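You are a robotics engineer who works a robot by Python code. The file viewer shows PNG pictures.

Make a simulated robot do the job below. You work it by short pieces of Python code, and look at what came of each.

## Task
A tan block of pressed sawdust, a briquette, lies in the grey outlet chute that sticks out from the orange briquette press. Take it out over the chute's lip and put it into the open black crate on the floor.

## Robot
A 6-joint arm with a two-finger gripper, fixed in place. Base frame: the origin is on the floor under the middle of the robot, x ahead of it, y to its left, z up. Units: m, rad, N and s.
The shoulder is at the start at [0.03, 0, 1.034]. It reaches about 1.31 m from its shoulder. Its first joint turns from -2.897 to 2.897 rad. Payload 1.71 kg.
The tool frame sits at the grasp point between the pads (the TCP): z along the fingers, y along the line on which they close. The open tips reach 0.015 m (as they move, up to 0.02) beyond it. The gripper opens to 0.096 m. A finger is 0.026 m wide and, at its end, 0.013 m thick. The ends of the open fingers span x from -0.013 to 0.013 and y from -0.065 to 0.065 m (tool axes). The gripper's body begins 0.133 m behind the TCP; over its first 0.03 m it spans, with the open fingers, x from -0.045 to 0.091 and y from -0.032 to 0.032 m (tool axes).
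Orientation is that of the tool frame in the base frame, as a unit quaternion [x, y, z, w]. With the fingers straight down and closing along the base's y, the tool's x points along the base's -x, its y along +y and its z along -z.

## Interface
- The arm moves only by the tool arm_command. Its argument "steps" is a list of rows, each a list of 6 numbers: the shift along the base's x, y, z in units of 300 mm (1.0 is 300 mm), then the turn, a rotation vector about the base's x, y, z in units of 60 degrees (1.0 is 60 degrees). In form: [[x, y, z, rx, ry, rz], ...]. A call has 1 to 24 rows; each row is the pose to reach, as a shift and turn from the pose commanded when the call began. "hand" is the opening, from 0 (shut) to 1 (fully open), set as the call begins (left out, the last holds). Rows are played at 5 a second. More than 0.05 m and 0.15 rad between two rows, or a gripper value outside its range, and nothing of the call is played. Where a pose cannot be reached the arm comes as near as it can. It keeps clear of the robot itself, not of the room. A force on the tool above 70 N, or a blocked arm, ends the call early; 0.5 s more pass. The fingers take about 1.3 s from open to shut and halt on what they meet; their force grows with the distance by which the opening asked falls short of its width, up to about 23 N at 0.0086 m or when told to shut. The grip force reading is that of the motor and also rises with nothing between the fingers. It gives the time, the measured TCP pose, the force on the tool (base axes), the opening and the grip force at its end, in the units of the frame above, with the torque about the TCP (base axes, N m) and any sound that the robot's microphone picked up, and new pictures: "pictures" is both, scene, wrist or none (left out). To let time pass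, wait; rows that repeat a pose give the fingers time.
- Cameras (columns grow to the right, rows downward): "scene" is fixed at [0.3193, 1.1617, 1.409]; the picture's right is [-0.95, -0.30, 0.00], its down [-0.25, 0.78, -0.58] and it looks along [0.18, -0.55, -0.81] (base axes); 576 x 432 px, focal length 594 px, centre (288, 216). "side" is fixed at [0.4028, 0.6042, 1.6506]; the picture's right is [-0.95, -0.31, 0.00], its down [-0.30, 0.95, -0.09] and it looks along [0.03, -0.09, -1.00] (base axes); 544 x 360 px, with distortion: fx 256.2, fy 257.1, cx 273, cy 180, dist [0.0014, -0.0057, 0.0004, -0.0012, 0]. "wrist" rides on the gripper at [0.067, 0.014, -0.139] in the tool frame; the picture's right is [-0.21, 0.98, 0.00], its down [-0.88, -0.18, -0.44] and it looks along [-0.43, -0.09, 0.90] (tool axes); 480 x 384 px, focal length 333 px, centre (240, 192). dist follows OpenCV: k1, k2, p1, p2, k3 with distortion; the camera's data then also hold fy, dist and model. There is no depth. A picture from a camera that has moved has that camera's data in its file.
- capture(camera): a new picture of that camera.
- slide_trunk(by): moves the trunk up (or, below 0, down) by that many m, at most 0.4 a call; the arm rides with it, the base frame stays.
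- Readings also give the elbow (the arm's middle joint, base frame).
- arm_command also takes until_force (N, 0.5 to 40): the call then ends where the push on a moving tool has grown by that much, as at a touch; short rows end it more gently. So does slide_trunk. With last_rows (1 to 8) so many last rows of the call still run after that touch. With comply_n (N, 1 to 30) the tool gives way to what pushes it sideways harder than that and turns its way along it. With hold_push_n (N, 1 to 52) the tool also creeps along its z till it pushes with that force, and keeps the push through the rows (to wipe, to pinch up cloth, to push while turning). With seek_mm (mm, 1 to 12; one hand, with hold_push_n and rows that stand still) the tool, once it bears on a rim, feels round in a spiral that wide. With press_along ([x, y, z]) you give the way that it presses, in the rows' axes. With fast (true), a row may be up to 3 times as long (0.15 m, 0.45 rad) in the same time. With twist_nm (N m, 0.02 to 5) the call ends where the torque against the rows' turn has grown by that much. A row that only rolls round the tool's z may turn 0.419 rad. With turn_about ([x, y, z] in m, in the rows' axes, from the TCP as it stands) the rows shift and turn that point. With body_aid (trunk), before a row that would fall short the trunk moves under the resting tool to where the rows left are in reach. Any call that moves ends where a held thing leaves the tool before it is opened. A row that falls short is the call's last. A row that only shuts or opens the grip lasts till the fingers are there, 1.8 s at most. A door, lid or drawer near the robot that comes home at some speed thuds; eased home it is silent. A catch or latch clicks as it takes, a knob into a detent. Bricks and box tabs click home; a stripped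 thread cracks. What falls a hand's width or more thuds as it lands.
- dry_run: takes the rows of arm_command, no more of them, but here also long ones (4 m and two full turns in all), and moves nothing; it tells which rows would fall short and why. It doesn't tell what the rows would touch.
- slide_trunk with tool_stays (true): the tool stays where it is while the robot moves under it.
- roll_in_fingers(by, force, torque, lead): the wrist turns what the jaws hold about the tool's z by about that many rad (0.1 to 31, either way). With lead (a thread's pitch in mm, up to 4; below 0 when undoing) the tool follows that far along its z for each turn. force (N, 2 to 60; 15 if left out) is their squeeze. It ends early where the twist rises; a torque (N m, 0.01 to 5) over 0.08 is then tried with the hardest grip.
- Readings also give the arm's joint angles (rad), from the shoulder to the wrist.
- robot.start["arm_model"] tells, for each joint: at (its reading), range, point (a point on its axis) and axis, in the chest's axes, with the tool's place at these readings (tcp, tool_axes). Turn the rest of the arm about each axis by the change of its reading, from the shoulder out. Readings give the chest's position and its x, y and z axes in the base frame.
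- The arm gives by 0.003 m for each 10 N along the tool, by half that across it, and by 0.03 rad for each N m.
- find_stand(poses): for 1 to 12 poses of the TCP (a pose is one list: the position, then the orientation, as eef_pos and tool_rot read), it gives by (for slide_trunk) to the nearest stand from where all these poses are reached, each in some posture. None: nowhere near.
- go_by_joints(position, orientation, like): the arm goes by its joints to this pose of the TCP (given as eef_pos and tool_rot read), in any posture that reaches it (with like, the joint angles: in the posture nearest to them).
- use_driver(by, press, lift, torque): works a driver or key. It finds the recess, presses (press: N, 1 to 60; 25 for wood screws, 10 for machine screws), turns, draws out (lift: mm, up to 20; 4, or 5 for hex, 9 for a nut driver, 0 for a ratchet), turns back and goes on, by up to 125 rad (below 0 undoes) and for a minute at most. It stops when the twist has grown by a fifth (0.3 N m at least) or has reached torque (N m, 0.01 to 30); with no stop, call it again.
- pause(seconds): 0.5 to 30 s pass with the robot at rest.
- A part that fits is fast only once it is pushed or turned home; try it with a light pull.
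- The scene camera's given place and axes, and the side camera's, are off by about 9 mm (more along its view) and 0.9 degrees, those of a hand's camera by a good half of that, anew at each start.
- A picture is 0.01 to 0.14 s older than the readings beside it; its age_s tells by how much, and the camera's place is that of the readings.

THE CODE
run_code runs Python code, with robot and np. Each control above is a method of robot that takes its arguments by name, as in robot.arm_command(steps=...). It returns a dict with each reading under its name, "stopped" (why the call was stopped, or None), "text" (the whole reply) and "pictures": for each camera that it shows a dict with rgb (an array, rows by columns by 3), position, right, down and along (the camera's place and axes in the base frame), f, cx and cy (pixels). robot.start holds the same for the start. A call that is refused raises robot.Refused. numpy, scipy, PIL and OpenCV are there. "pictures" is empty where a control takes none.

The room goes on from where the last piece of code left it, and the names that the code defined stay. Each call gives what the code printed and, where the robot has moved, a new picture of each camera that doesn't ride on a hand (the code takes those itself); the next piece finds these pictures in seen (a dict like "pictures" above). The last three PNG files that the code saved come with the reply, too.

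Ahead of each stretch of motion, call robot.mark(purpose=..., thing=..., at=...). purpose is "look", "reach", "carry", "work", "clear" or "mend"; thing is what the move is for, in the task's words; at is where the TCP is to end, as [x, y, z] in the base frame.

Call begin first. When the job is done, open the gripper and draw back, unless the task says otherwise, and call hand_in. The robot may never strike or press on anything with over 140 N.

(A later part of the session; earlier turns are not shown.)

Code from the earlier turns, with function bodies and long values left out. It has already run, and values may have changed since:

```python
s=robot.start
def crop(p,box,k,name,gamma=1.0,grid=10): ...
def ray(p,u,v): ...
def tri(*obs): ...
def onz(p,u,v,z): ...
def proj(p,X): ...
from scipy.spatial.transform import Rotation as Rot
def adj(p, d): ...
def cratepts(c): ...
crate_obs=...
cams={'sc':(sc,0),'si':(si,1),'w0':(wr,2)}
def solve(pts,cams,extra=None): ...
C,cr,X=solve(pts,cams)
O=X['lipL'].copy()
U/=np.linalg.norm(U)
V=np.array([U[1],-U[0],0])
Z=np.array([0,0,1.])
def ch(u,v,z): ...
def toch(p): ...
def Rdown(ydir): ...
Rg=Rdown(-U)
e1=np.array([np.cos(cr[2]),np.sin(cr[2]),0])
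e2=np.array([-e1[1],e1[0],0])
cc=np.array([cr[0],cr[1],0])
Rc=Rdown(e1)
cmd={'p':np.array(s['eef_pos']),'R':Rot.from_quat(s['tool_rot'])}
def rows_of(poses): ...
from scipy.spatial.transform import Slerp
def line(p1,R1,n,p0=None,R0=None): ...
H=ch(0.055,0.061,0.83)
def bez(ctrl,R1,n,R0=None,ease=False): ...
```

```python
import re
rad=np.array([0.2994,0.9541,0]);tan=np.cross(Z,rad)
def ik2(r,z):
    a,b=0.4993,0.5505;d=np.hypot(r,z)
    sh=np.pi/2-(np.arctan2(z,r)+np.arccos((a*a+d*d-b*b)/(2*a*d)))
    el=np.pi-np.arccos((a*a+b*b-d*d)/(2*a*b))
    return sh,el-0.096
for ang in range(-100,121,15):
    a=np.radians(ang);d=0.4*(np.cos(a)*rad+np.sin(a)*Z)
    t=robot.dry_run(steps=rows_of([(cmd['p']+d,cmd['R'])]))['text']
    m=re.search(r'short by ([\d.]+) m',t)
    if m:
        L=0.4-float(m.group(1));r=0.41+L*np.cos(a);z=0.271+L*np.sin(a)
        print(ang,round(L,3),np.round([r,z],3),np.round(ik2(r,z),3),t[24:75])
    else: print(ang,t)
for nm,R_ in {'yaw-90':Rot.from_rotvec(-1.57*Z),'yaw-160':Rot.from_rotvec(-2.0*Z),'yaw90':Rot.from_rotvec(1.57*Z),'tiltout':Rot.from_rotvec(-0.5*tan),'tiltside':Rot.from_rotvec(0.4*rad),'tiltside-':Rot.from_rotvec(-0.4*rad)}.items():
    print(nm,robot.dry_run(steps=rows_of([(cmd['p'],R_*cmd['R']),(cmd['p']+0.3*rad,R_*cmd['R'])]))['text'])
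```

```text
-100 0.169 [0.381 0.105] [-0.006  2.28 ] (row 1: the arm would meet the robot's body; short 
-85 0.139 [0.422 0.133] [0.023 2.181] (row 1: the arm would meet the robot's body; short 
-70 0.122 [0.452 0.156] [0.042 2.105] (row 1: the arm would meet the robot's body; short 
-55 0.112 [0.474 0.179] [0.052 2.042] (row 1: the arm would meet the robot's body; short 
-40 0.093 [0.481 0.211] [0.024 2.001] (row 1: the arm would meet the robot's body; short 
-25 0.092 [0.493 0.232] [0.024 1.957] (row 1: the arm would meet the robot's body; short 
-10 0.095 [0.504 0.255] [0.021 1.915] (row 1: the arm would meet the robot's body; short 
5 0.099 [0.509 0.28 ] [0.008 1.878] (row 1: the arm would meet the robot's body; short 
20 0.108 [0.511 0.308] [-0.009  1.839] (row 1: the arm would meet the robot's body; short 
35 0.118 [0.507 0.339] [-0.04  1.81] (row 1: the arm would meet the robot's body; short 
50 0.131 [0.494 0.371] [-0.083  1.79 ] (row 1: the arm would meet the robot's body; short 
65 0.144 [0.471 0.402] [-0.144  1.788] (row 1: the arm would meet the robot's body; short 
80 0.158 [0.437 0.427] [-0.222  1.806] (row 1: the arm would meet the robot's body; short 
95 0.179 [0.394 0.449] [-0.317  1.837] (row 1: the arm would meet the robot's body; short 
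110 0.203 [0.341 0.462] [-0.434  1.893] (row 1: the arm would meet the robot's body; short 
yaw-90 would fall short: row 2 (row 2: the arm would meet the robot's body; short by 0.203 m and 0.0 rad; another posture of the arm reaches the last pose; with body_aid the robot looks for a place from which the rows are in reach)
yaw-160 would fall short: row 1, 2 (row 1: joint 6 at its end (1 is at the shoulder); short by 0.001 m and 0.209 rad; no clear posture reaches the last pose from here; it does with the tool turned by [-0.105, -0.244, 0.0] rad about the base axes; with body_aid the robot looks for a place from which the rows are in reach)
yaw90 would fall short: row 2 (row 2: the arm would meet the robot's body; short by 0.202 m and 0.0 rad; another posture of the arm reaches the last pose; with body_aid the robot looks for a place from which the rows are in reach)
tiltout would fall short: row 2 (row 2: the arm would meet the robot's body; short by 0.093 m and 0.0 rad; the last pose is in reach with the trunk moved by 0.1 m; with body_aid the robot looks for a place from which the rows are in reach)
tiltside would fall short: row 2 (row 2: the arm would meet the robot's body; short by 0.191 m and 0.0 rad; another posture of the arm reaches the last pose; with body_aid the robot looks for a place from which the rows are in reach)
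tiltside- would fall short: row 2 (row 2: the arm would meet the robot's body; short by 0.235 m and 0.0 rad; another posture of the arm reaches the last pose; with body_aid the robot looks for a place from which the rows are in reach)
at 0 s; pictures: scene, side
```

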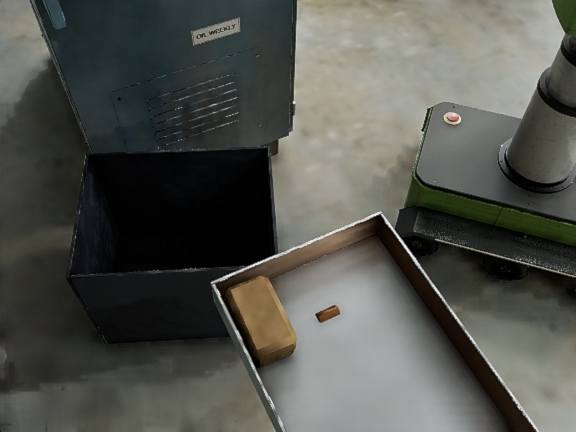

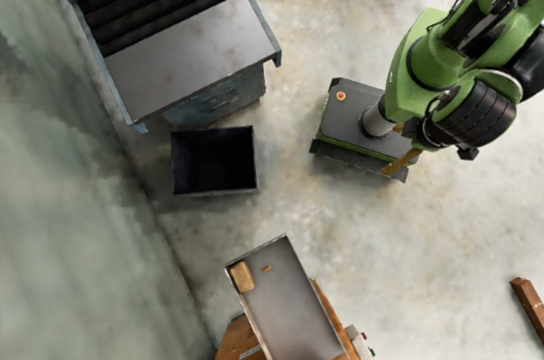

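```python
def like_for(p,R):
    M=R.as_matrix();w=np.array(p)-0.252*M[:,2]
    zc=last['chest position'][2]
    az=np.arctan2(w[1],w[0]-0.03);sh,el=ik2(np.hypot(w[0]-0.03,w[1]),w[2]-zc)
    yaw=np.arctan2(M[1,1],M[0,1])-np.pi/2
    return [float(x) for x in (-az,sh,0,el,0,3.449-sh-el,az-yaw)]
last=s
H=ch(0.055,0.061,0.835)
print(like_for(H,Rg))
robot.mark(purpose='reach',thing='briquette',at=H.tolist())
try:
    last=robot.go_by_joints(position=H.tolist(),orientation=Rg.as_quat().tolist(),like=like_for(H,Rg))
    print(last['text'])
    cmd={'p':H.copy(),'R':Rg}
    w1=robot.capture(camera='wrist')['pictures']['wrist']
    crop(w1,(0,0,480,384),3,'a.png',0.8,20)
except robot.Refused as e: print('refused',e)
```

```text
[-1.140786426184297, 1.0409613757392586, 0.0, 0.8043657364133755, 0.0, 1.6036728878473658, 1.9390143834668885]
time: 7.6
eef_pos: [0.4239, 0.8577, 0.8346]
tool_rot: [0.387, 0.922, -0.001, -0.002]
wrist_force: [0.7, 0.9, -0.2]
moment: [-0.03, 0.03, -0.03]
opening: 0.0961
grasp_force: 0.2
joint angles: [-1.155, 1.016, 0.0, 2.028, -0.014, 1.569, 1.953]
elbow: [0.2028, 0.3863, 1.2991]
trunk travel left (down, up): [-0.201, 0.189]
chest position: [0.0167, -0.0002, 1.034]
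chest axes: [[0.9999, 0.0, -0.0156], [0.0, 1.0, -0.0001], [0.0156, 0.0001, 0.9999]]
at 8 s; pictures: scene, side, a.png
```

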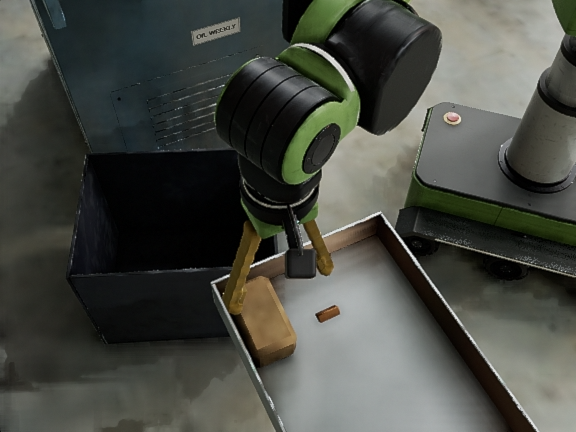

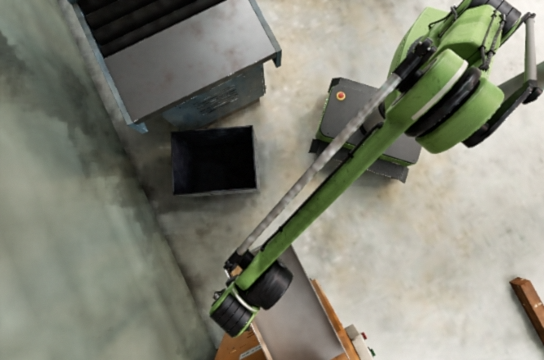

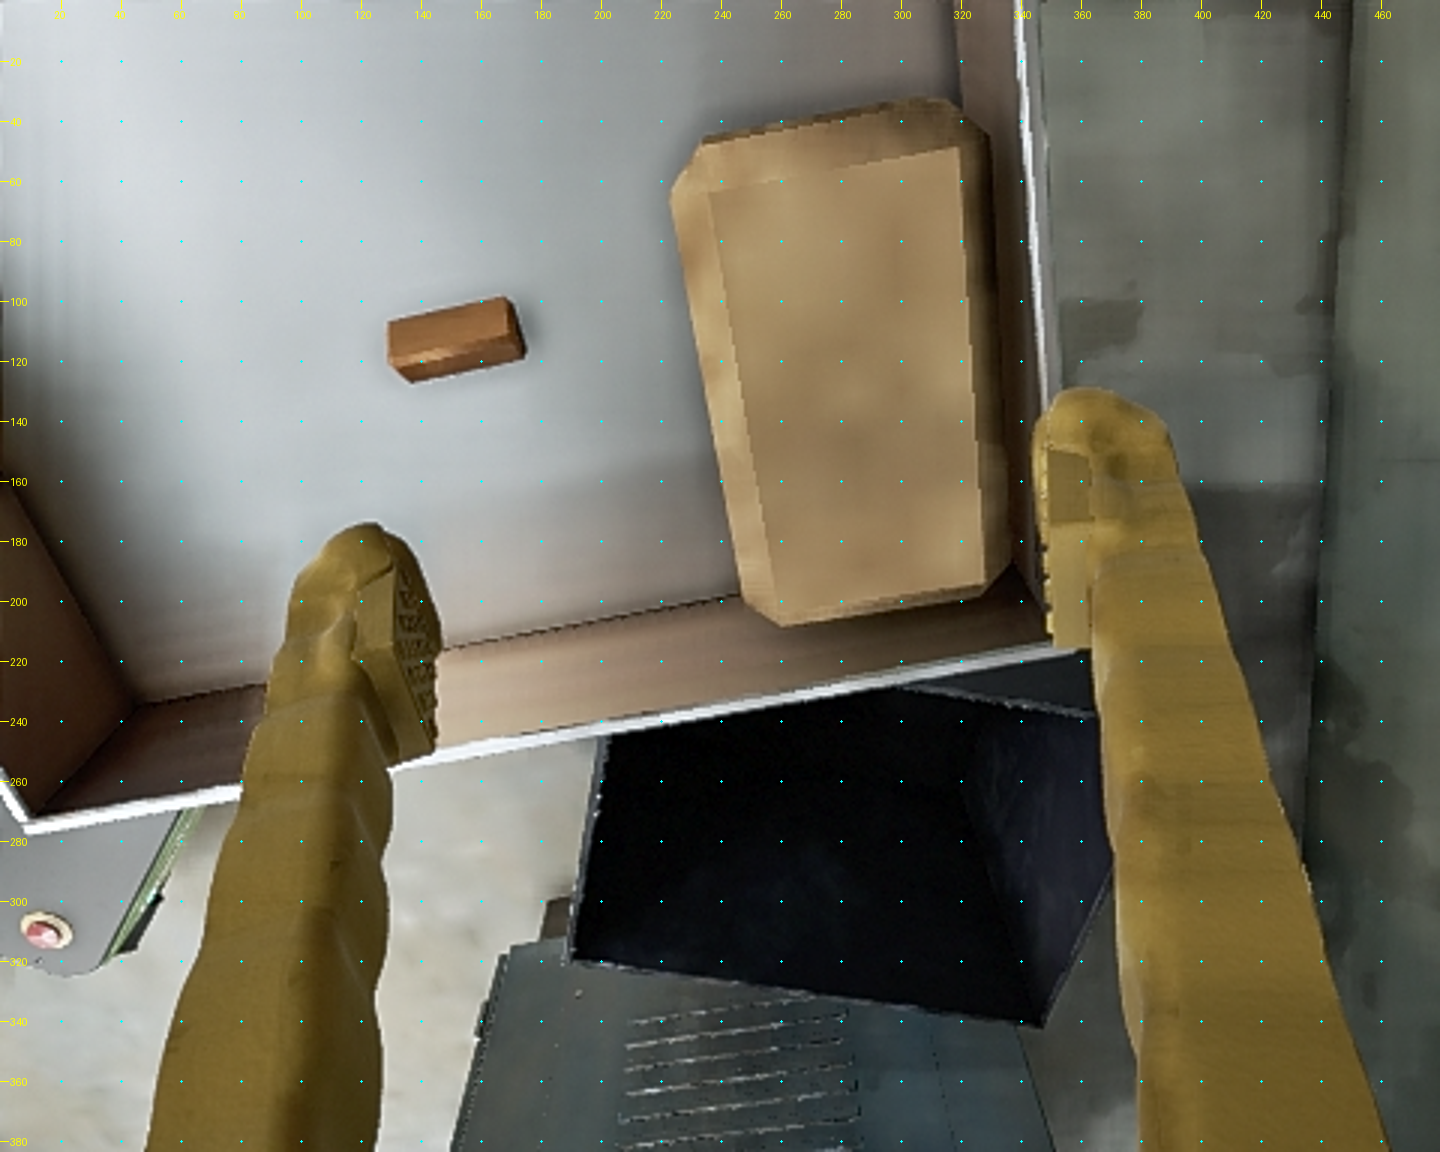

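```python
sc1=seen['scene'];si1=seen['side']
crop(w1,(210,20,400,230),5,'a.png',0.7,10)
crop(sc1,(200,200,350,380),6,'b.png',0.7,10)
crop(w1,(0,90,200,330),4,'c.png',0.7,10)
```

```text
at 8 s; pictures: a.png, b.png, c.png
```

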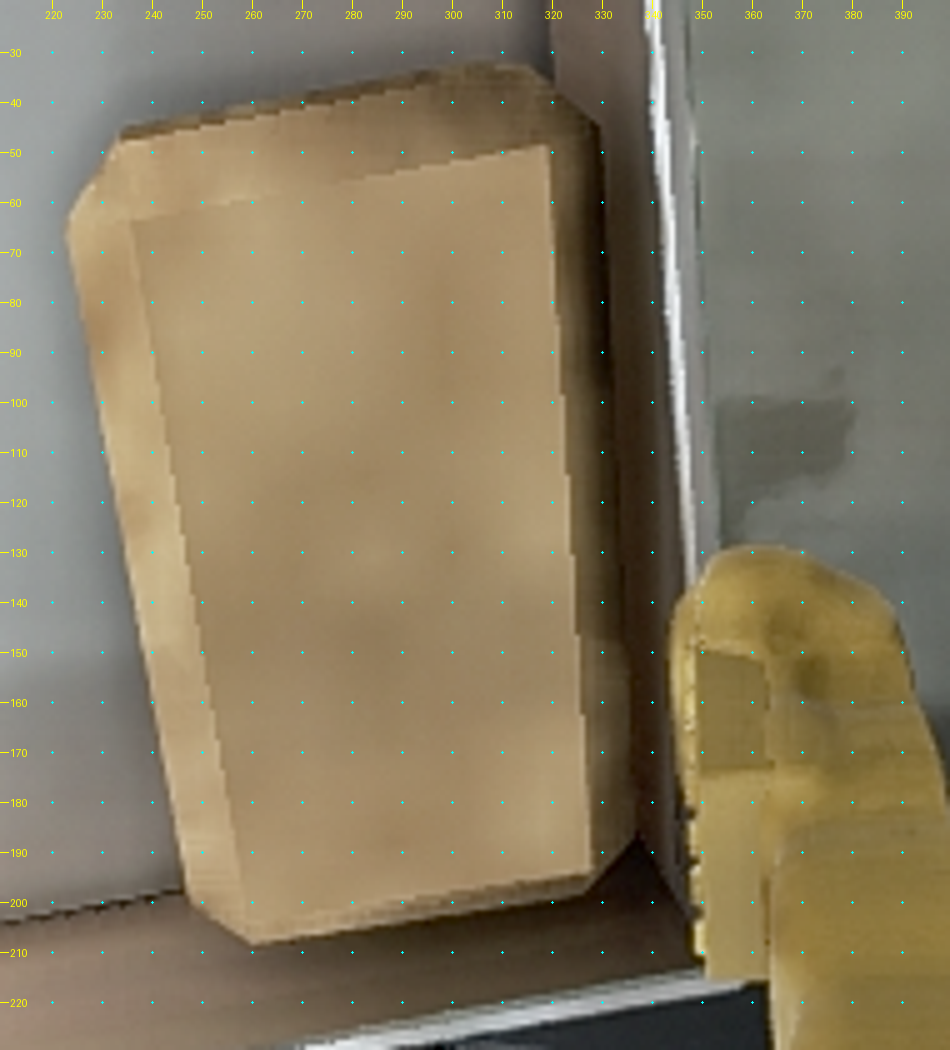

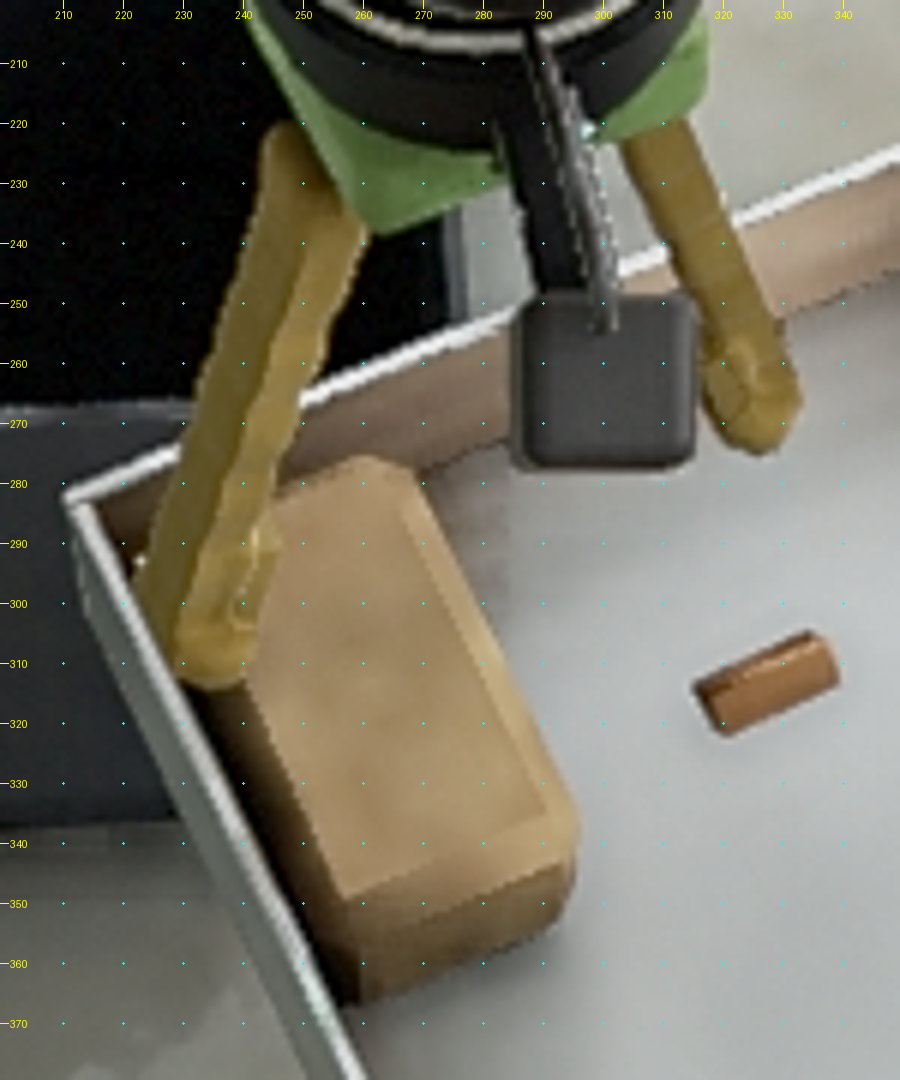

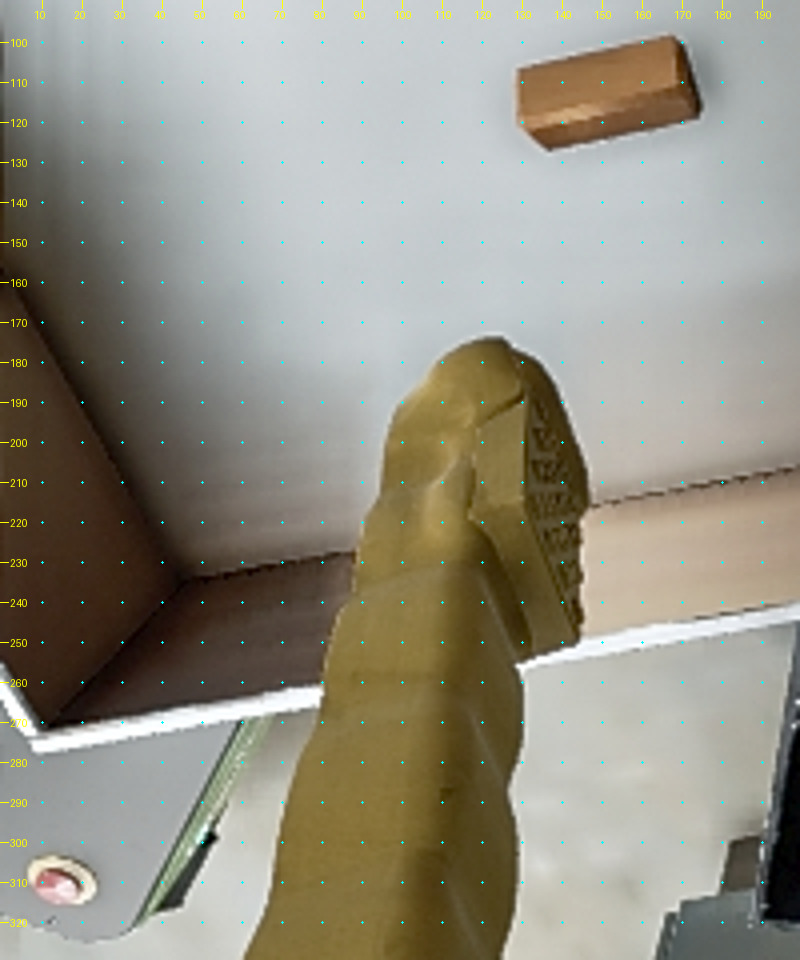

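```python
cams['w1']=(w1,2)
crate_obs+= [('w1',(-1,-1,1),188.5,321),('w1',(1,-1,1),347.5,342.5)]
pts={'lipL':[('sc',210,282.2),('si',224,266.5)],'lipR':[('sc',380.7,212),('si',285.7,233),('w0',473,159.5),('w1',8,277.5)],
'bit':[('sc',327.3,313.3),('si',266,268),('w1',151.5,112.5)],'estop':[('sc',452,116.5),('si',340.9,95.3),('w0',74.7,115),('w1',13.5,311)],
'FL':[('sc',230.3,289.5),('w1',327.7,193.7)],'NL':[('sc',257,349.3),('w1',319,48.5)],'NR':[('sc',290.5,335),('w1',235.5,63.7)],'FR':[('sc',263,277.3),('w1',259,205.5)],
'floorR':[('sc',377.5,234),('w1',45.5,234.5)],
'tipW':[('sc',235,310.5),('w1',365,137)],'tipO':[('sc',326.5,271.5),('w1',117,182)]}
T1=np.array(last['eef_pos']);R1=Rot.from_quat(last['tool_rot'])
def extra(C,X):
    a=R1.inv().apply(X['tipW']-T1);b=R1.inv().apply(X['tipO']-T1)
    zs=[X[k][2] for k in('FL','NL','NR','FR')]
    return np.r_[a[0]/.002,b[0]/.002,(a[1]+b[1])/.002,(a[2]-.014)/.002,(b[2]-.014)/.002,(zs-np.mean(zs))/.001]
C,cr,X=solve(pts,cams,extra)
for k in X: print(k,toch(X[k]).round(4))
print(R1.inv().apply(X['tipW']-T1),R1.inv().apply(X['tipO']-T1),toch(T1))
zl=X['lipR'][2];zf=X['floorR'][2];zt=np.mean([X[k][2] for k in('FL','NL','NR','FR')])
print(zl,zf,zt)
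for n,(u,v,z) in dict(wallin1=(339,25,zl),wallin2=(346.5,125,zl),wallout1=(347.5,25,zl),wallout2=(353.5,125,zl),wallfoot=(319.5,25,zf),cornerfoot=(337.5,188,zf),lipin=(300,222.5,zl),lipout=(300,226.5,zl),lipfoot=(230,200.5,zf),
  bL1=(330,46,zt-.007),bL2=(336.5,186,zt-.007),bR1=(223,65,zt-.007),bR2=(247.5,199,zt-.007),bN=(234,48,zt-.007),bit1=(174.5,118,zf+.003),bit2=(168.5,98.5,zf+.008)).items(): print(n,toch(onz(C['w1'],u,v,z)).round(4))
```

```text
cost 79.87396420468272 cam [[-0.0056 -0.0094 -0.0065 -0.0077  0.0089 -0.0041]
 [ 0.0037 -0.0132 -0.0015 -0.0103 -0.0171  0.0064]
 [ 0.0004  0.0039  0.016  -0.0029  0.0052  0.0109]]
crate [0.7911 0.489  0.3716 0.4348 0.3348 0.3399] [0.002  0.002  0.0039 0.0019 0.0019 0.0025]
lipL [0.5175 0.8496 0.7691] [0.0014 0.0015 0.0021] [[0.6, 0.7], [-1.6, -1.7]]
lipR [0.3376 0.6749 0.7684] [0.0012 0.0014 0.0019] [[2.2, -1.7], [2.8, -1.9], [1.3, 2.1], [0.9, -1.2]]
bit [0.3713 0.8272 0.7289] [0.0012 0.0017 0.0038] [[-0.1, 1.0], [0.1, 0.8], [-0.2, 0.7]]
estop [ 0.2347 -0.0828  0.2427] [0.0026 0.0036 0.005 ] [[-0.7, 0.8], [0.7, 0.9], [-0.4, -0.6], [0.3, 1.2]]
FL [0.4877 0.8573 0.7823] [0.0015 0.0014 0.0027] [[-0.1, 0.2], [-0.1, 0.1]]
NL [0.4329 0.9186 0.7821] [0.0012 0.0013 0.0026] [[-0.6, -0.5], [-0.2, -0.3]]
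NR [0.4016 0.8905 0.7821] [0.0011 0.0013 0.0026] [[-0.3, -0.3], [-0.1, -0.1]]
FR [0.4566 0.8287 0.7824] [0.0013 0.0016 0.0027] [[-0.7, -0.5], [-0.3, -0.4]]
floorR [0.3376 0.6799 0.7191] [0.0014 0.0037 0.0043] [[-0.3, -0.7], [-0.1, -0.5]]
tipW [0.4639 0.8983 0.8206] [0.0012 0.0012 0.0017] [[-0.2, 0.1], [-0.0, 0.1]]
tipO [0.3802 0.8198 0.8198] [0.0011 0.0013 0.0018] [[-0.1, 0.8], [-0.0, 0.5]]
lipL [-0.0064 -0.0106  0.7691]
lipR [ 0.2444 -0.0102  0.7684]
bit [0.114  0.0754 0.7289]
estop [ 0.847  -0.481   0.2427]
FL [0.0096 0.0156 0.7823]
NL [0.006  0.0978 0.7821]
NR [0.0481 0.0996 0.7821]
FR [0.0518 0.0169 0.7824]
floorR [ 0.2408 -0.0066  0.7191]
tipW [-0.002   0.0616  0.8206]
tipO [0.1127 0.0639 0.8198]
[0.00090365 0.05699569 0.01379181] [ 0.0035432  -0.05765001  0.01501548] [0.05497231 0.06049386 0.8346    ]
0.7683899999598567 0.7190531140218619 0.7822067060789496
wallin1 [-0.0083  0.1052  0.7684]
wallin2 [-0.0084  0.0511  0.7684]
wallout1 [-0.0126  0.1043  0.7684]
wallout2 [-0.0124  0.0503  0.7684]
wallfoot [-0.009   0.1051  0.7191]
cornerfoot [-0.0107 -0.0164  0.7191]
lipin [ 0.0275 -0.0102  0.7684]
lipout [ 0.0279 -0.0134  0.7684]
lipfoot [ 0.0772 -0.0089  0.7191]
bL1 [-0.0012  0.0969  0.7752]
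bL2 [0.0023 0.0159 0.7752]
bR1 [0.0548 0.0996 0.7752]
bR2 [0.0582 0.0188 0.7752]
bN [0.0473 0.1064 0.7752]
bit1 [0.1008 0.0673 0.7221]
bit2 [0.0996 0.0822 0.7271]
at 8 s; pictures: none, as the robot has not moved
```

```python
pts['lipR']=[('sc',380.7,212),('si',285.8,233.8),('w1',8,277.5)]
C,cr,X=solve(pts,cams,extra)
for k in X: print(k,toch(X[k]).round(4))
print(R1.inv().apply(X['tipW']-T1),R1.inv().apply(X['tipO']-T1),toch(T1))
zl=X['lipR'][2];zf=X['floorR'][2];zt=np.mean([X[k][2] for k in('FL','NL','NR','FR')])
print(zl,zf,zt, proj(C['w0'],[X['lipR'][0],X['lipR'][1],zf-0.003]))
for n,(u,v,z) in dict(wallin1=(339,25,zl),wallin2=(346.5,125,zl),wallout1=(347.5,25,zl),wallout2=(353.5,125,zl),wallfoot=(319.5,25,zf),cornerfoot=(337.5,188,zf),lipin=(300,222.5,zl),lipout=(300,226.5,zl),lipfoot=(230,200.5,zf),
  bL1=(330,46,zt-.007),bL2=(336.5,186,zt-.007),bR1=(223,65,zt-.007),bR2=(247.5,199,zt-.007),bN=(234,48,zt-.007),bit1=(174.5,118,zf+.003),bit2=(168.5,98.5,zf+.008)).items(): print(n,toch(onz(C['w1'],u,v,z)).round(4))
f=cratepts(cr)
for cn,ijk,u,v in crate_obs: print(cn,ijk,(proj(C[cn],f(*ijk))-[u,v]).round(1))
```

```text
cost 24.045522591046176 cam [[-0.0071 -0.0061  0.0023 -0.0051  0.0094 -0.0139]
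 [-0.0045 -0.0001 -0.0075 -0.0037 -0.0111  0.0035]
 [ 0.001   0.0036  0.0154 -0.002   0.002  -0.0011]]
crate [0.789  0.4897 0.3838 0.4343 0.3344 0.3381] [0.002  0.0021 0.0045 0.0019 0.0019 0.0025]
lipL [0.5119 0.8579 0.7857] [0.0015 0.0017 0.0026] [[0.4, 0.1], [-1.0, -0.2]]
lipR [0.3427 0.6921 0.7857] [0.0013 0.0023 0.0025] [[-0.6, -0.2], [0.6, -0.1], [-0.2, -0.2]]
bit [0.3715 0.8309 0.74  ] [0.0012 0.0018 0.0039] [[-0.0, 0.2], [0.1, 0.2], [-0.0, 0.1]]
estop [ 0.2381 -0.0885  0.2441] [0.003  0.0037 0.0051] [[0.5, 0.2], [0.1, -0.1], [0.2, -0.3], [0.6, 0.6]]
FL [0.4863 0.8587 0.7838] [0.0015 0.0014 0.0026] [[0.0, 0.2], [-0.0, 0.1]]
NL [0.4315 0.9189 0.7837] [0.0012 0.0013 0.0025] [[-0.2, -0.2], [-0.1, -0.1]]
NR [0.4007 0.8908 0.7837] [0.0011 0.0013 0.0026] [[0.3, -0.1], [0.1, -0.0]]
FR [0.4558 0.83   0.7838] [0.0013 0.0016 0.0027] [[-0.4, -0.6], [-0.1, -0.4]]
floorR [0.3398 0.6859 0.7276] [0.0015 0.0037 0.0043] [[-0.3, -0.8], [-0.1, -0.5]]
tipW [0.463  0.8991 0.8209] [0.0012 0.0012 0.0017] [[-0.3, 0.4], [-0.1, 0.2]]
tipO [0.3803 0.8202 0.8207] [0.0011 0.0013 0.0018] [[0.8, 0.5], [0.3, 0.4]]
lipL [-0.0081 -0.0008  0.7857]
lipR [ 0.2287 -0.0014  0.7857]
bit [0.1112 0.0779 0.74  ]
estop [ 0.8485 -0.4873  0.2441]
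FL [0.0096 0.0177 0.7838]
NL [0.0068 0.0991 0.7837]
NR [0.0485 0.1004 0.7837]
FR [0.0514 0.0184 0.7838]
floorR [ 0.2351 -0.0038  0.7276]
tipW [-0.0019  0.0629  0.8209]
tipO [0.1124 0.0641 0.8207]
[0.0021905  0.05695143 0.01351628] [ 0.00371688 -0.05733303  0.01410032] [0.05497231 0.06049386 0.8346    ]
0.785705657189508 0.7276483532646851 0.7837519400432291 [468.16107584 154.48258097]
wallin1 [-0.0031  0.1075  0.7857]
wallin2 [-0.0036  0.0583  0.7857]
wallout1 [-0.007   0.1067  0.7857]
wallout2 [-0.0073  0.0576  0.7857]
wallfoot [-0.0061  0.1069  0.7276]
cornerfoot [-0.0088 -0.01    0.7276]
lipin [0.0285 0.0021 0.7857]
lipout [ 0.0289 -0.0008  0.7857]
lipfoot [ 0.076  -0.0039  0.7276]
bL1 [-2.000e-04  9.840e-02  7.768e-01]
bL2 [0.0025 0.0181 0.7768]
bR1 [0.0553 0.1005 0.7768]
bR2 [0.058  0.0202 0.7768]
bN [0.0479 0.1074 0.7768]
bit1 [0.0996 0.0694 0.7306]
bit2 [0.0985 0.0838 0.7356]
sc (1, -1, 1) [0.6 0.4]
sc (-1, -1, 1) [-0.2  0.1]
sc (1, 1, 1) [-0.7  0. ]
sc (1, 1, 0) [0.4 0.1]
si (1, -1, 1) [0.  0.1]
si (-1, -1, 1) [-0.3  0.4]
si (1, 1, 1) [0.2 0.1]
si (-1, 1, 1) [-0.1 -0.4]
w0 (1, -1, 1) [-0.7  0.2]
w0 (-1, -1, 1) [0.  0.1]
w0 (-1, 1, 1) [0.  0.1]
w0 (-1, 1, 0) [-0.3 -0.3]
w0 (-1, -1, 0) [-0.1 -0.2]
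w1 (-1, -1, 1) [-0.2  0.1]
w1 (1, -1, 1) [0.4 0. ]
at 8 s; pictures: none, as the robot has not moved
```

```python
pts2={k:v for k,v in pts.items() if not k.startswith('tip')}
def extra2(C,X):
    zs=[X[k][2] for k in('FL','NL','NR','FR')]
    a=proj(C['sc'],T1+R1.apply([0,0.057,0.008]))-[235,308];b=proj(C['sc'],T1+R1.apply([0,-0.057,0.008]))-[326.3,268.5]
    return np.r_[a/1.5,b/1.5,(zs-np.mean(zs))/.001]
C,cr,X=solve(pts2,cams,extra2)
for k in X: print(k,toch(X[k]).round(4))
def go(poses,**kw):
    global last
    last=robot.arm_command(steps=rows_of(poses),**kw)
    print(last['text'])
    print('chute frame',toch(np.array(last['eef_pos'])).round(4))
    if last['stopped'] or 'hold_push_n' in kw or 'comply_n' in kw:
        cmd['p']=np.array(last['eef_pos']);cmd['R']=Rot.from_quat(last['tool_rot'])
    else: cmd['p']=np.array(poses[-1][0]);cmd['R']=poses[-1][1]
    return last
ue=(toch(X['FL'])[0]+toch(X['NL'])[0])/2; vm=np.mean([toch(X[k])[1] for k in('FL','NL','NR','FR')])
print(ue,vm)
assert abs(ue-0.008)<0.004 and abs(vm-0.059)<0.005
u0=ue+0.007+0.040
zs=list(np.arange(0.830,0.809,-0.005))+list(0.810-0.002*np.arange(1,19))
robot.mark(purpose='reach',thing='briquette',at=ch(u0,vm,0.798).tolist())
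go([(ch(u0,vm,z),Rg) for z in zs],hand=0.67,until_force=3,pictures='wrist')
w2=last['pictures']['wrist'];crop(w2,(0,0,480,384),3,'a.png',0.8,20)
```

```text
cost 18.404781317280708 cam [[-0.0076 -0.0076 -0.0029 -0.0062  0.0106 -0.0136]
 [-0.0045  0.0018 -0.0135 -0.0038 -0.0103  0.0046]
 [ 0.0015  0.0032  0.0089 -0.0015  0.0019 -0.    ]]
crate [0.788  0.4908 0.383  0.4352 0.3351 0.3408] [0.002  0.0022 0.0046 0.0019 0.0019 0.0027]
lipL [0.5107 0.8602 0.791 ] [0.0015 0.0019 0.0032] [[0.4, 0.1], [-1.0, -0.2]]
lipR [0.3412 0.6949 0.791 ] [0.0014 0.0025 0.0031] [[-0.4, -0.1], [0.6, 0.1], [-0.1, -0.0]]
bit [0.3702 0.834  0.746 ] [0.0013 0.0021 0.0044] [[0.0, 0.4], [0.1, 0.4], [-0.0, 0.3]]
estop [ 0.235  -0.0889  0.2458] [0.0032 0.0037 0.0051] [[0.7, 0.1], [0.2, -0.2], [0.3, -0.1], [0.6, 0.5]]
FL [0.4845 0.8619 0.7904] [0.0016 0.0018 0.0036] [[0.2, 0.4], [0.1, 0.2]]
NL [0.43   0.9219 0.7904] [0.0013 0.0016 0.0035] [[-0.0, -0.0], [0.0, -0.0]]
NR [0.3993 0.894  0.7905] [0.0012 0.0017 0.0036] [[0.4, 0.1], [0.2, 0.1]]
FR [0.4541 0.8334 0.7905] [0.0014 0.0021 0.0037] [[-0.3, -0.4], [-0.1, -0.2]]
floorR [0.3383 0.6892 0.7334] [0.0015 0.0039 0.0049] [[-0.2, -0.5], [-0.1, -0.4]]
lipL [-0.009   0.0017  0.791 ]
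lipR [0.2278 0.0017 0.791 ]
bit [0.11  0.081 0.746]
estop [ 0.851  -0.4855  0.2458]
FL [0.0086 0.0212 0.7904]
NL [0.0058 0.1022 0.7904]
NR [0.0472 0.1037 0.7905]
FR [0.0502 0.022  0.7905]
floorR [ 2.339e-01 -5.000e-04  7.334e-01]
0.007226992941359664 0.06227517389002477
time: 9.9
eef_pos: [0.4234, 0.8591, 0.807]
tool_rot: [0.387, 0.922, -0.001, -0.002]
wrist_force: [0.8, 0.1, 0.5]
moment: [-0.01, 0.01, 0.01]
opening: 0.0642
grasp_force: 0.0
joint angles: [-1.157, 1.047, 0.0, 2.063, -0.012, 1.569, 1.955]
elbow: [0.2029, 0.3964, 1.2848]
joints allow a turn about the tool's z of: [1.047, -4.887]
trunk travel left (down, up): [-0.201, 0.189]
chest position: [0.0168, -0.0001, 1.034]
chest axes: [[0.9999, 0.0, -0.0157], [0.0, 1.0, -0.0001], [0.0157, 0.0001, 0.9999]]
stopped in row 9: the force on the tool changed by as much as was asked; the commanded pose now lies on the row's line, as far along as the tool got
chute frame [0.0544 0.0618 0.807 ]
at 10 s; pictures: scene, side, a.png
```

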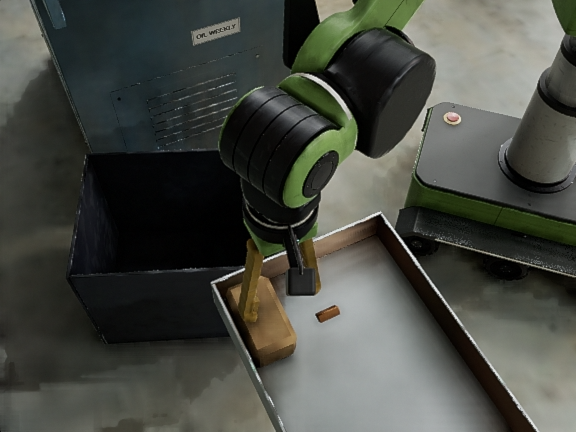

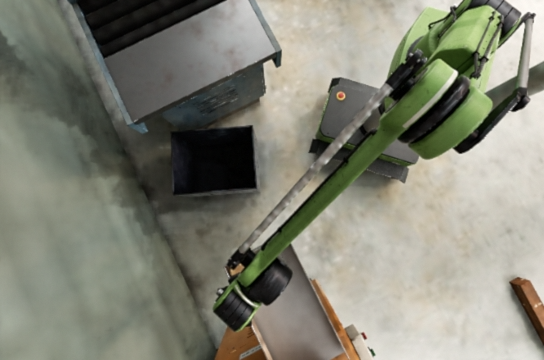

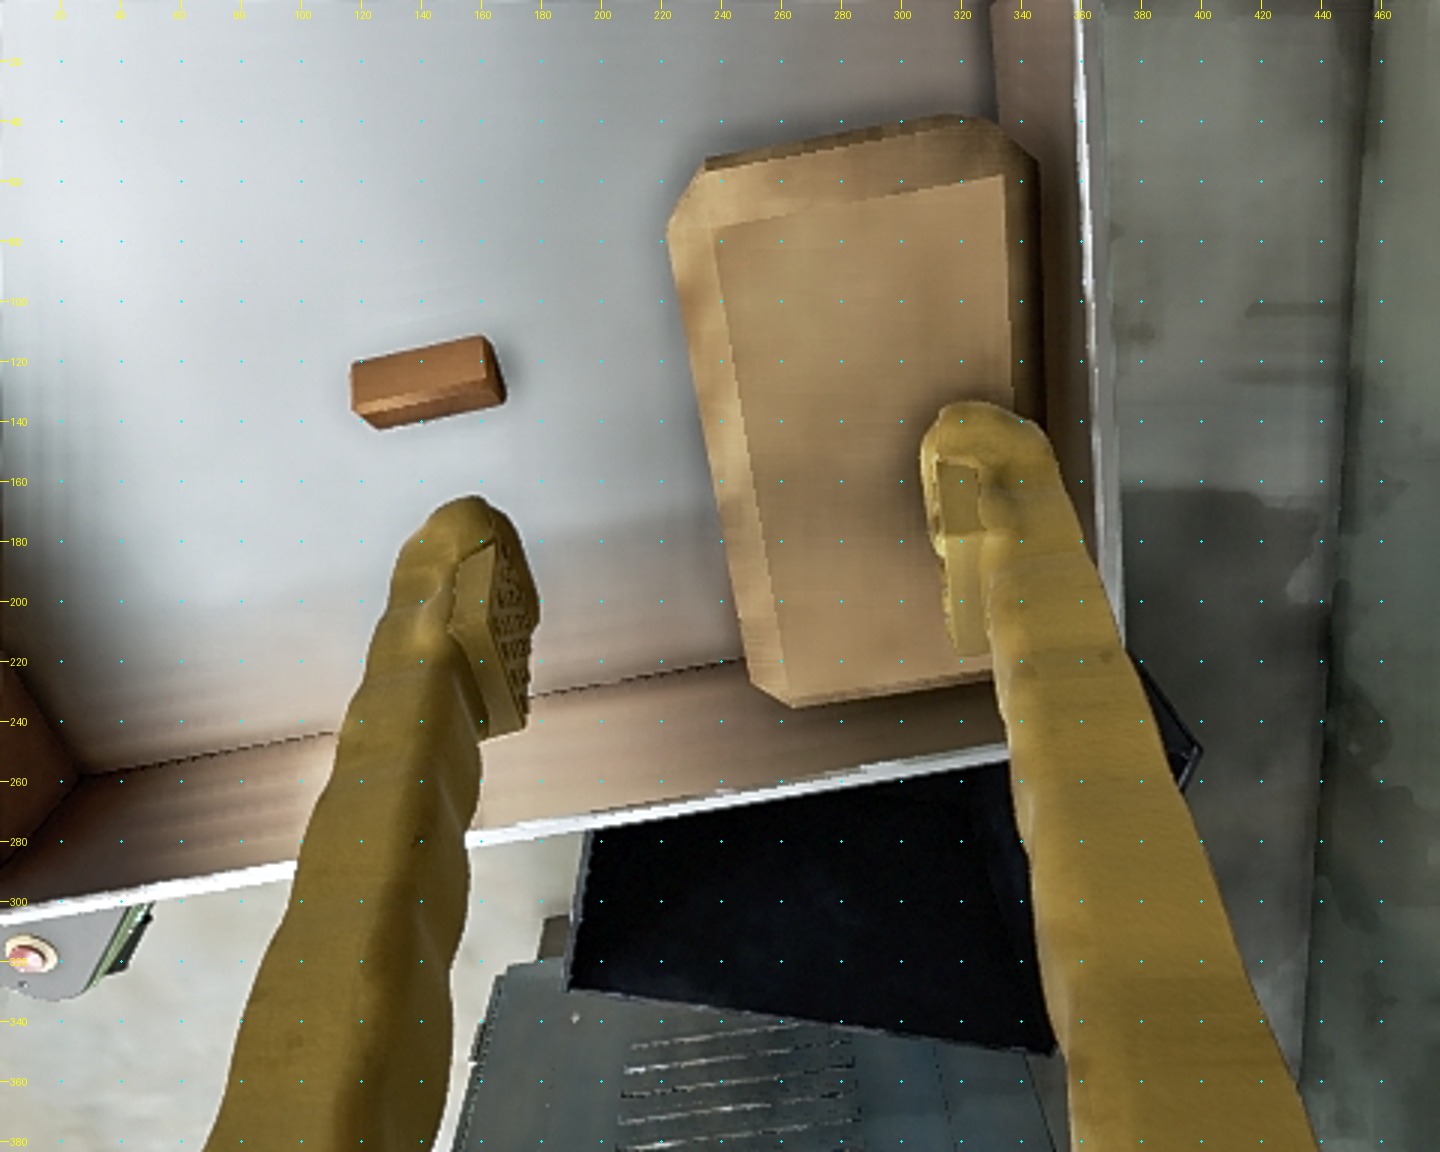

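```python
cmd['R']=Rg
p0=cmd['p'].copy()
robot.mark(purpose='work',thing='briquette',at=(p0+0.022*U).tolist())
ds=[0,0.0005,0.002,0.005,0.008,0.011,0.014,0.017,0.020,0.022]
go([(p0+d*U,Rg) for d in ds],hold_push_n=6,pictures='wrist')
w3=last['pictures']['wrist'];crop(w3,(0,0,480,384),3,'a.png',0.8,20)
```

```text
time: 12.3
eef_pos: [0.4069, 0.8453, 0.808]
tool_rot: [0.388, 0.922, 0.001, 0.001]
wrist_force: [2.4, 1.7, 5.0]
moment: [0.19, -0.17, 0.01]
opening: 0.0646
grasp_force: 1.9
joint angles: [-1.168, 1.005, 0.0, 2.108, -0.016, 1.56, 1.963]
elbow: [0.1958, 0.3892, 1.3027]
joints allow a turn about the tool's z of: [1.047, -4.887]
trunk travel left (down, up): [-0.201, 0.189]
chest position: [0.0167, -0.0003, 1.034]
chest axes: [[0.9999, 0.0, -0.0155], [0.0, 1.0, 0.0001], [0.0155, -0.0001, 0.9999]]
chute frame [0.0758 0.0635 0.808 ]
at 12 s; pictures: scene, side, a.png
```

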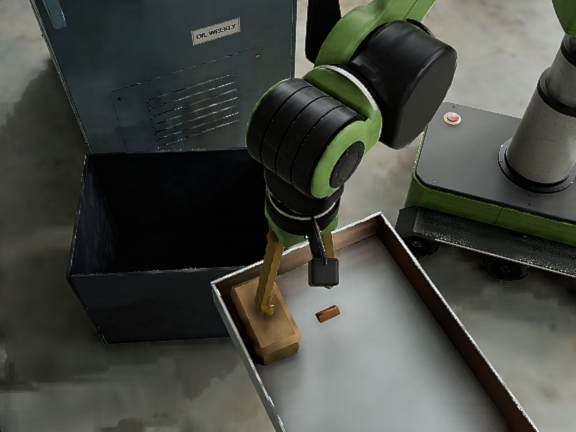

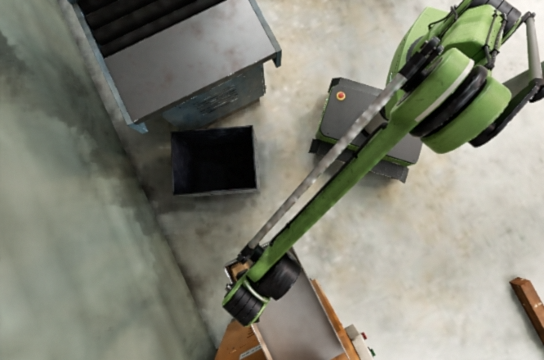

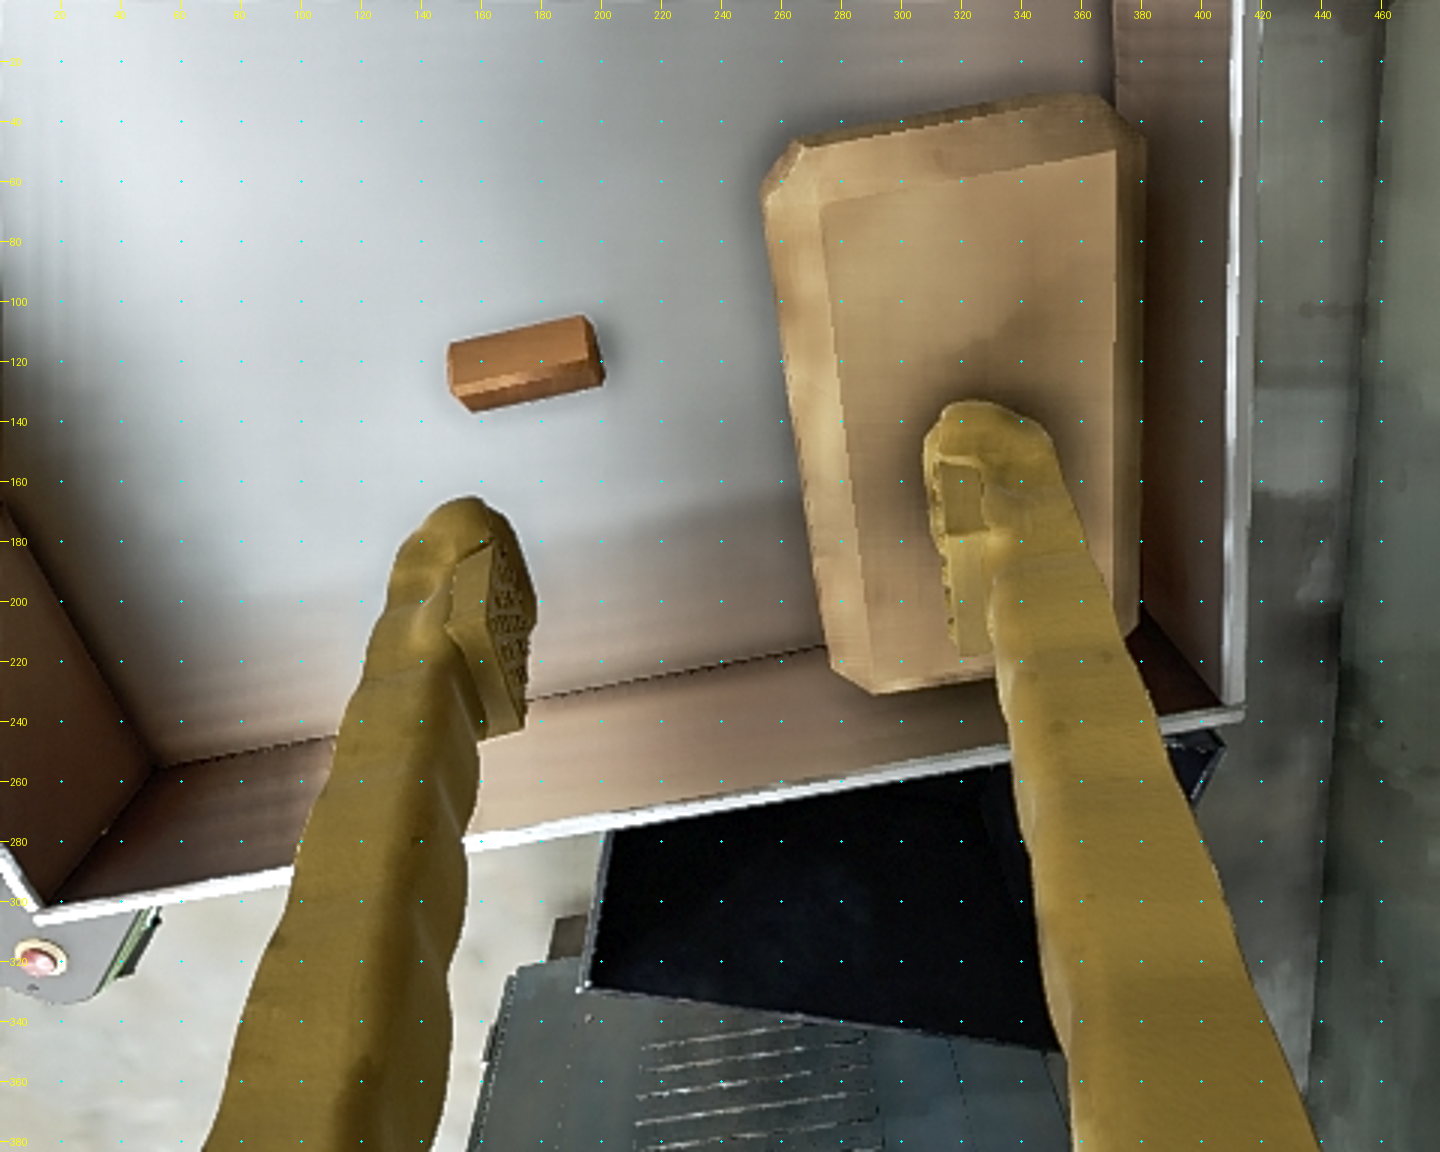

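```python
sc3=seen['scene']
crop(w3,(240,20,430,250),5,'a.png',0.7,10)
crop(sc3,(195,250,355,390),7,'b.png',0.7,10)
dW=np.array([0.0015,0.0032,0.0095,-0.0015,0.0019,0])
W2=adj(w2,dW);W3=adj(w3,dW)
zt=0.7897
for n,(u,v) in dict(NL=(333.5,58),NR=(237.5,75.5),FR=(263,233)).items(): print('before',n,toch(onz(W2,u,v,zt)).round(4))
for n,(u,v) in dict(NL=(371,49.5),NR=(273,67.5),FR=(290,228),wallin1=(409,50),wallin2=(407,230),wallout=(414,239)).items(): print('after',n,toch(onz(W3,u,v,zt)).round(4))
```

```text
before NL [0.0054 0.1029 0.7897]
before NR [0.0464 0.1042 0.7897]
before FR [0.0497 0.0225 0.7897]
after NL [0.0135 0.1028 0.7897]
after NR [0.0544 0.1041 0.7897]
after FR [0.0583 0.0231 0.7897]
after wallin1 [-0.0019  0.0994  0.7897]
after wallin2 [-0.0026  0.009   0.7897]
after wallout [-0.0064  0.0024  0.7897]
at 12 s; pictures: a.png, b.png
```

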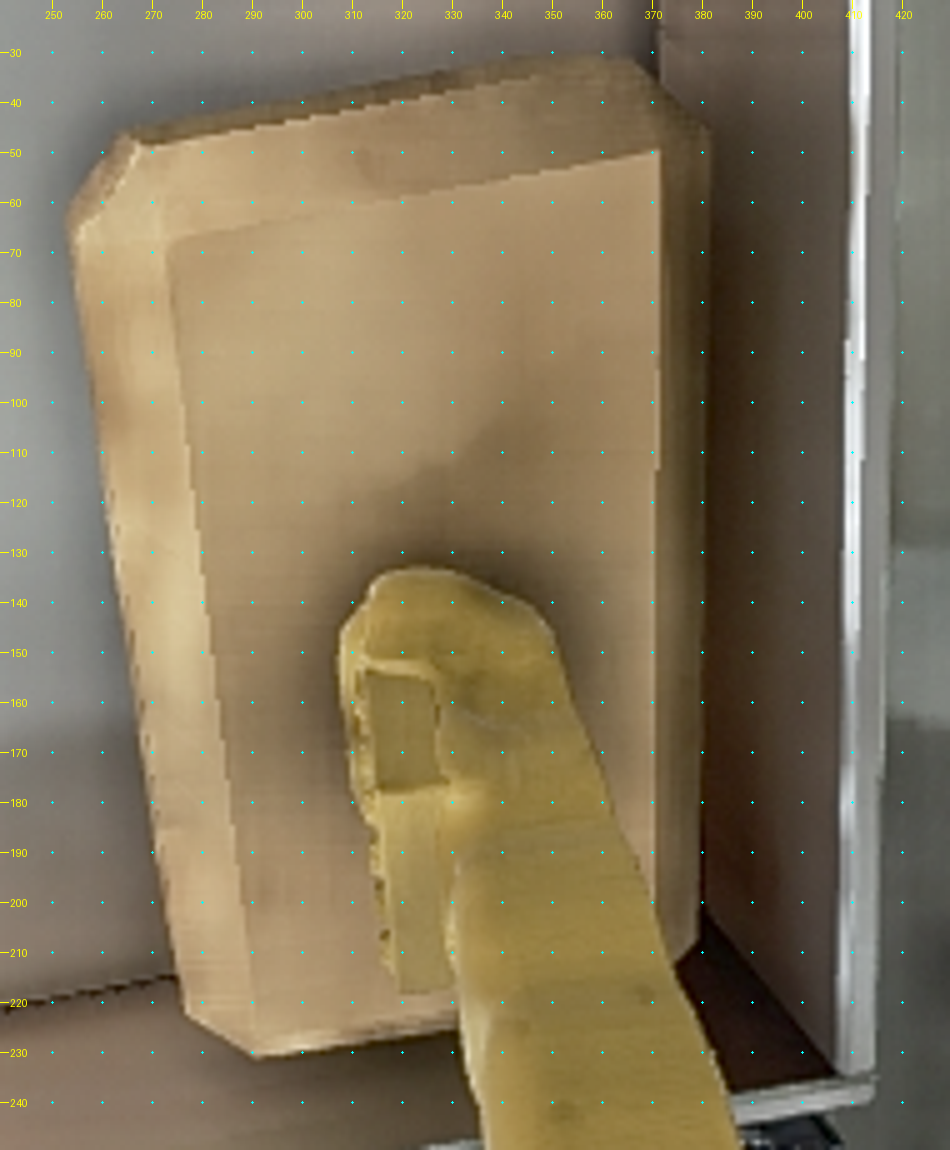

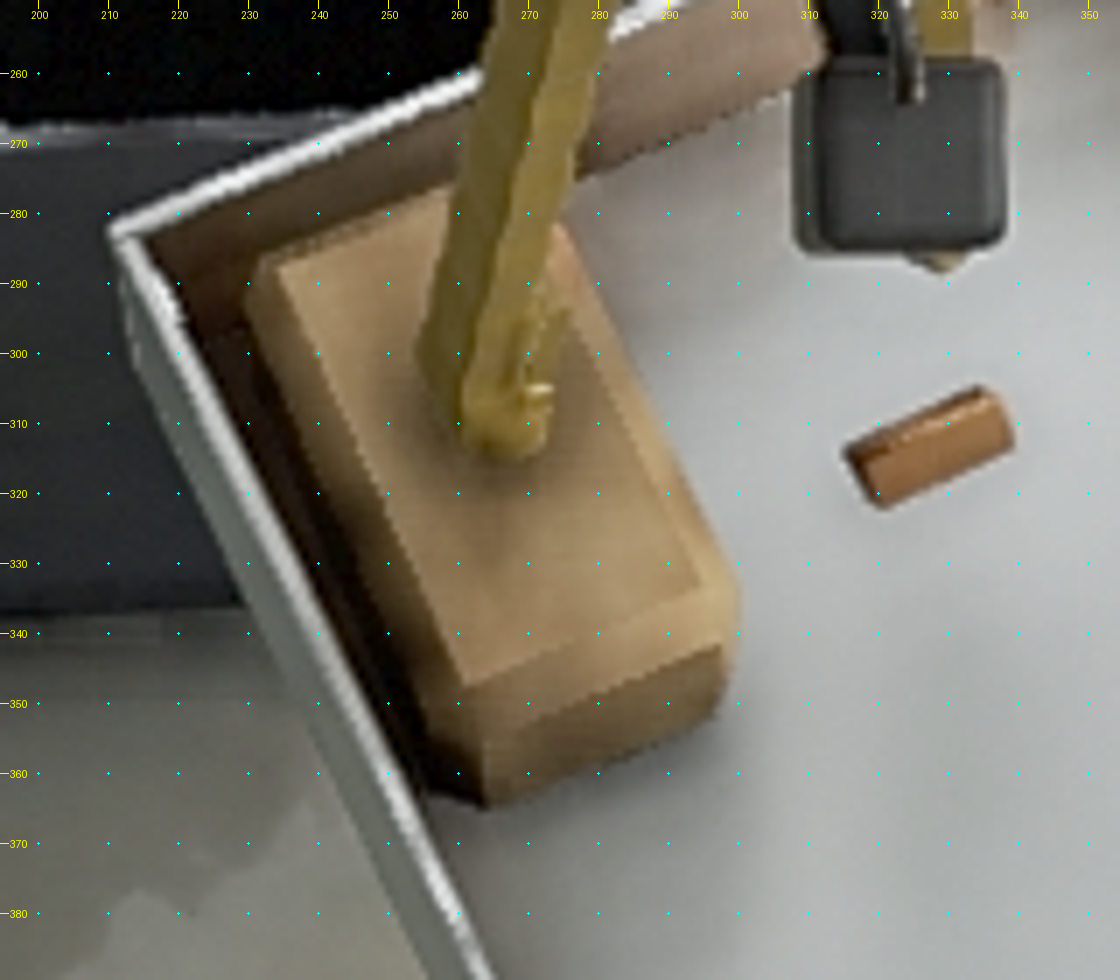

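```python
# the commanded pose lies a little deeper than the measured one, by the push
cmd['p']=ch(0.0764,0.0620,0.8063);cmd['R']=Rg
un=0.0465
path=[(0.0755,0.811),(0.070,0.8135),(0.064,0.814),(0.058,0.814),(0.052,0.814),(0.048,0.813),(un,0.811)]+[(un,0.811-0.002*i) for i in range(1,9)]
robot.mark(purpose='mend',thing='briquette',at=ch(un,vm,0.801).tolist())
go([(ch(u,vm,z),Rg) for u,z in path[:7]])
go([(ch(u,vm,z),Rg) for u,z in path[7:]],until_force=3,pictures='wrist')
w4=last['pictures']['wrist'];crop(w4,(200,20,430,260),5,'a.png',0.8,10)
```

```text
time: 14.0
eef_pos: [0.4277, 0.865, 0.8086]
tool_rot: [0.387, 0.922, -0.003, -0.001]
wrist_force: [0.1, -0.1, 0.0]
moment: [-0.04, -0.01, -0.01]
opening: 0.0638
grasp_force: 0.1
joint angles: [-1.155, 1.061, 0.0, 2.04, -0.012, 1.569, 1.951]
elbow: [0.2095, 0.3989, 1.2735]
joints allow a turn about the tool's z of: [1.047, -4.887]
trunk travel left (down, up): [-0.201, 0.189]
chest position: [0.0169, -0.0, 1.034]
chest axes: [[0.9999, 0.0, -0.0157], [0.0, 1.0, -0.0003], [0.0157, 0.0003, 0.9999]]
chute frame [0.0472 0.0631 0.8086]
time: 15.1
eef_pos: [0.4284, 0.8659, 0.8072]
tool_rot: [0.387, 0.922, -0.003, -0.001]
wrist_force: [-0.5, 0.1, 0.5]
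moment: [0.01, 0.02, 0.02]
opening: 0.0638
grasp_force: 0.0
joint angles: [-1.155, 1.063, 0.0, 2.044, -0.012, 1.569, 1.951]
elbow: [0.2095, 0.3989, 1.2735]
joints allow a turn about the tool's z of: [1.047, -4.887]
trunk travel left (down, up): [-0.201, 0.189]
chest position: [0.0168, -0.0001, 1.034]
chest axes: [[0.9999, 0.0, -0.0156], [0.0, 1.0, -0.0001], [0.0156, 0.0001, 0.9999]]
stopped in row 3: the force on the tool changed by as much as was asked; the commanded pose now lies on the row's line, as far along as the tool got
chute frame [0.046  0.0632 0.8072]
at 15 s; pictures: scene, side, a.png
```

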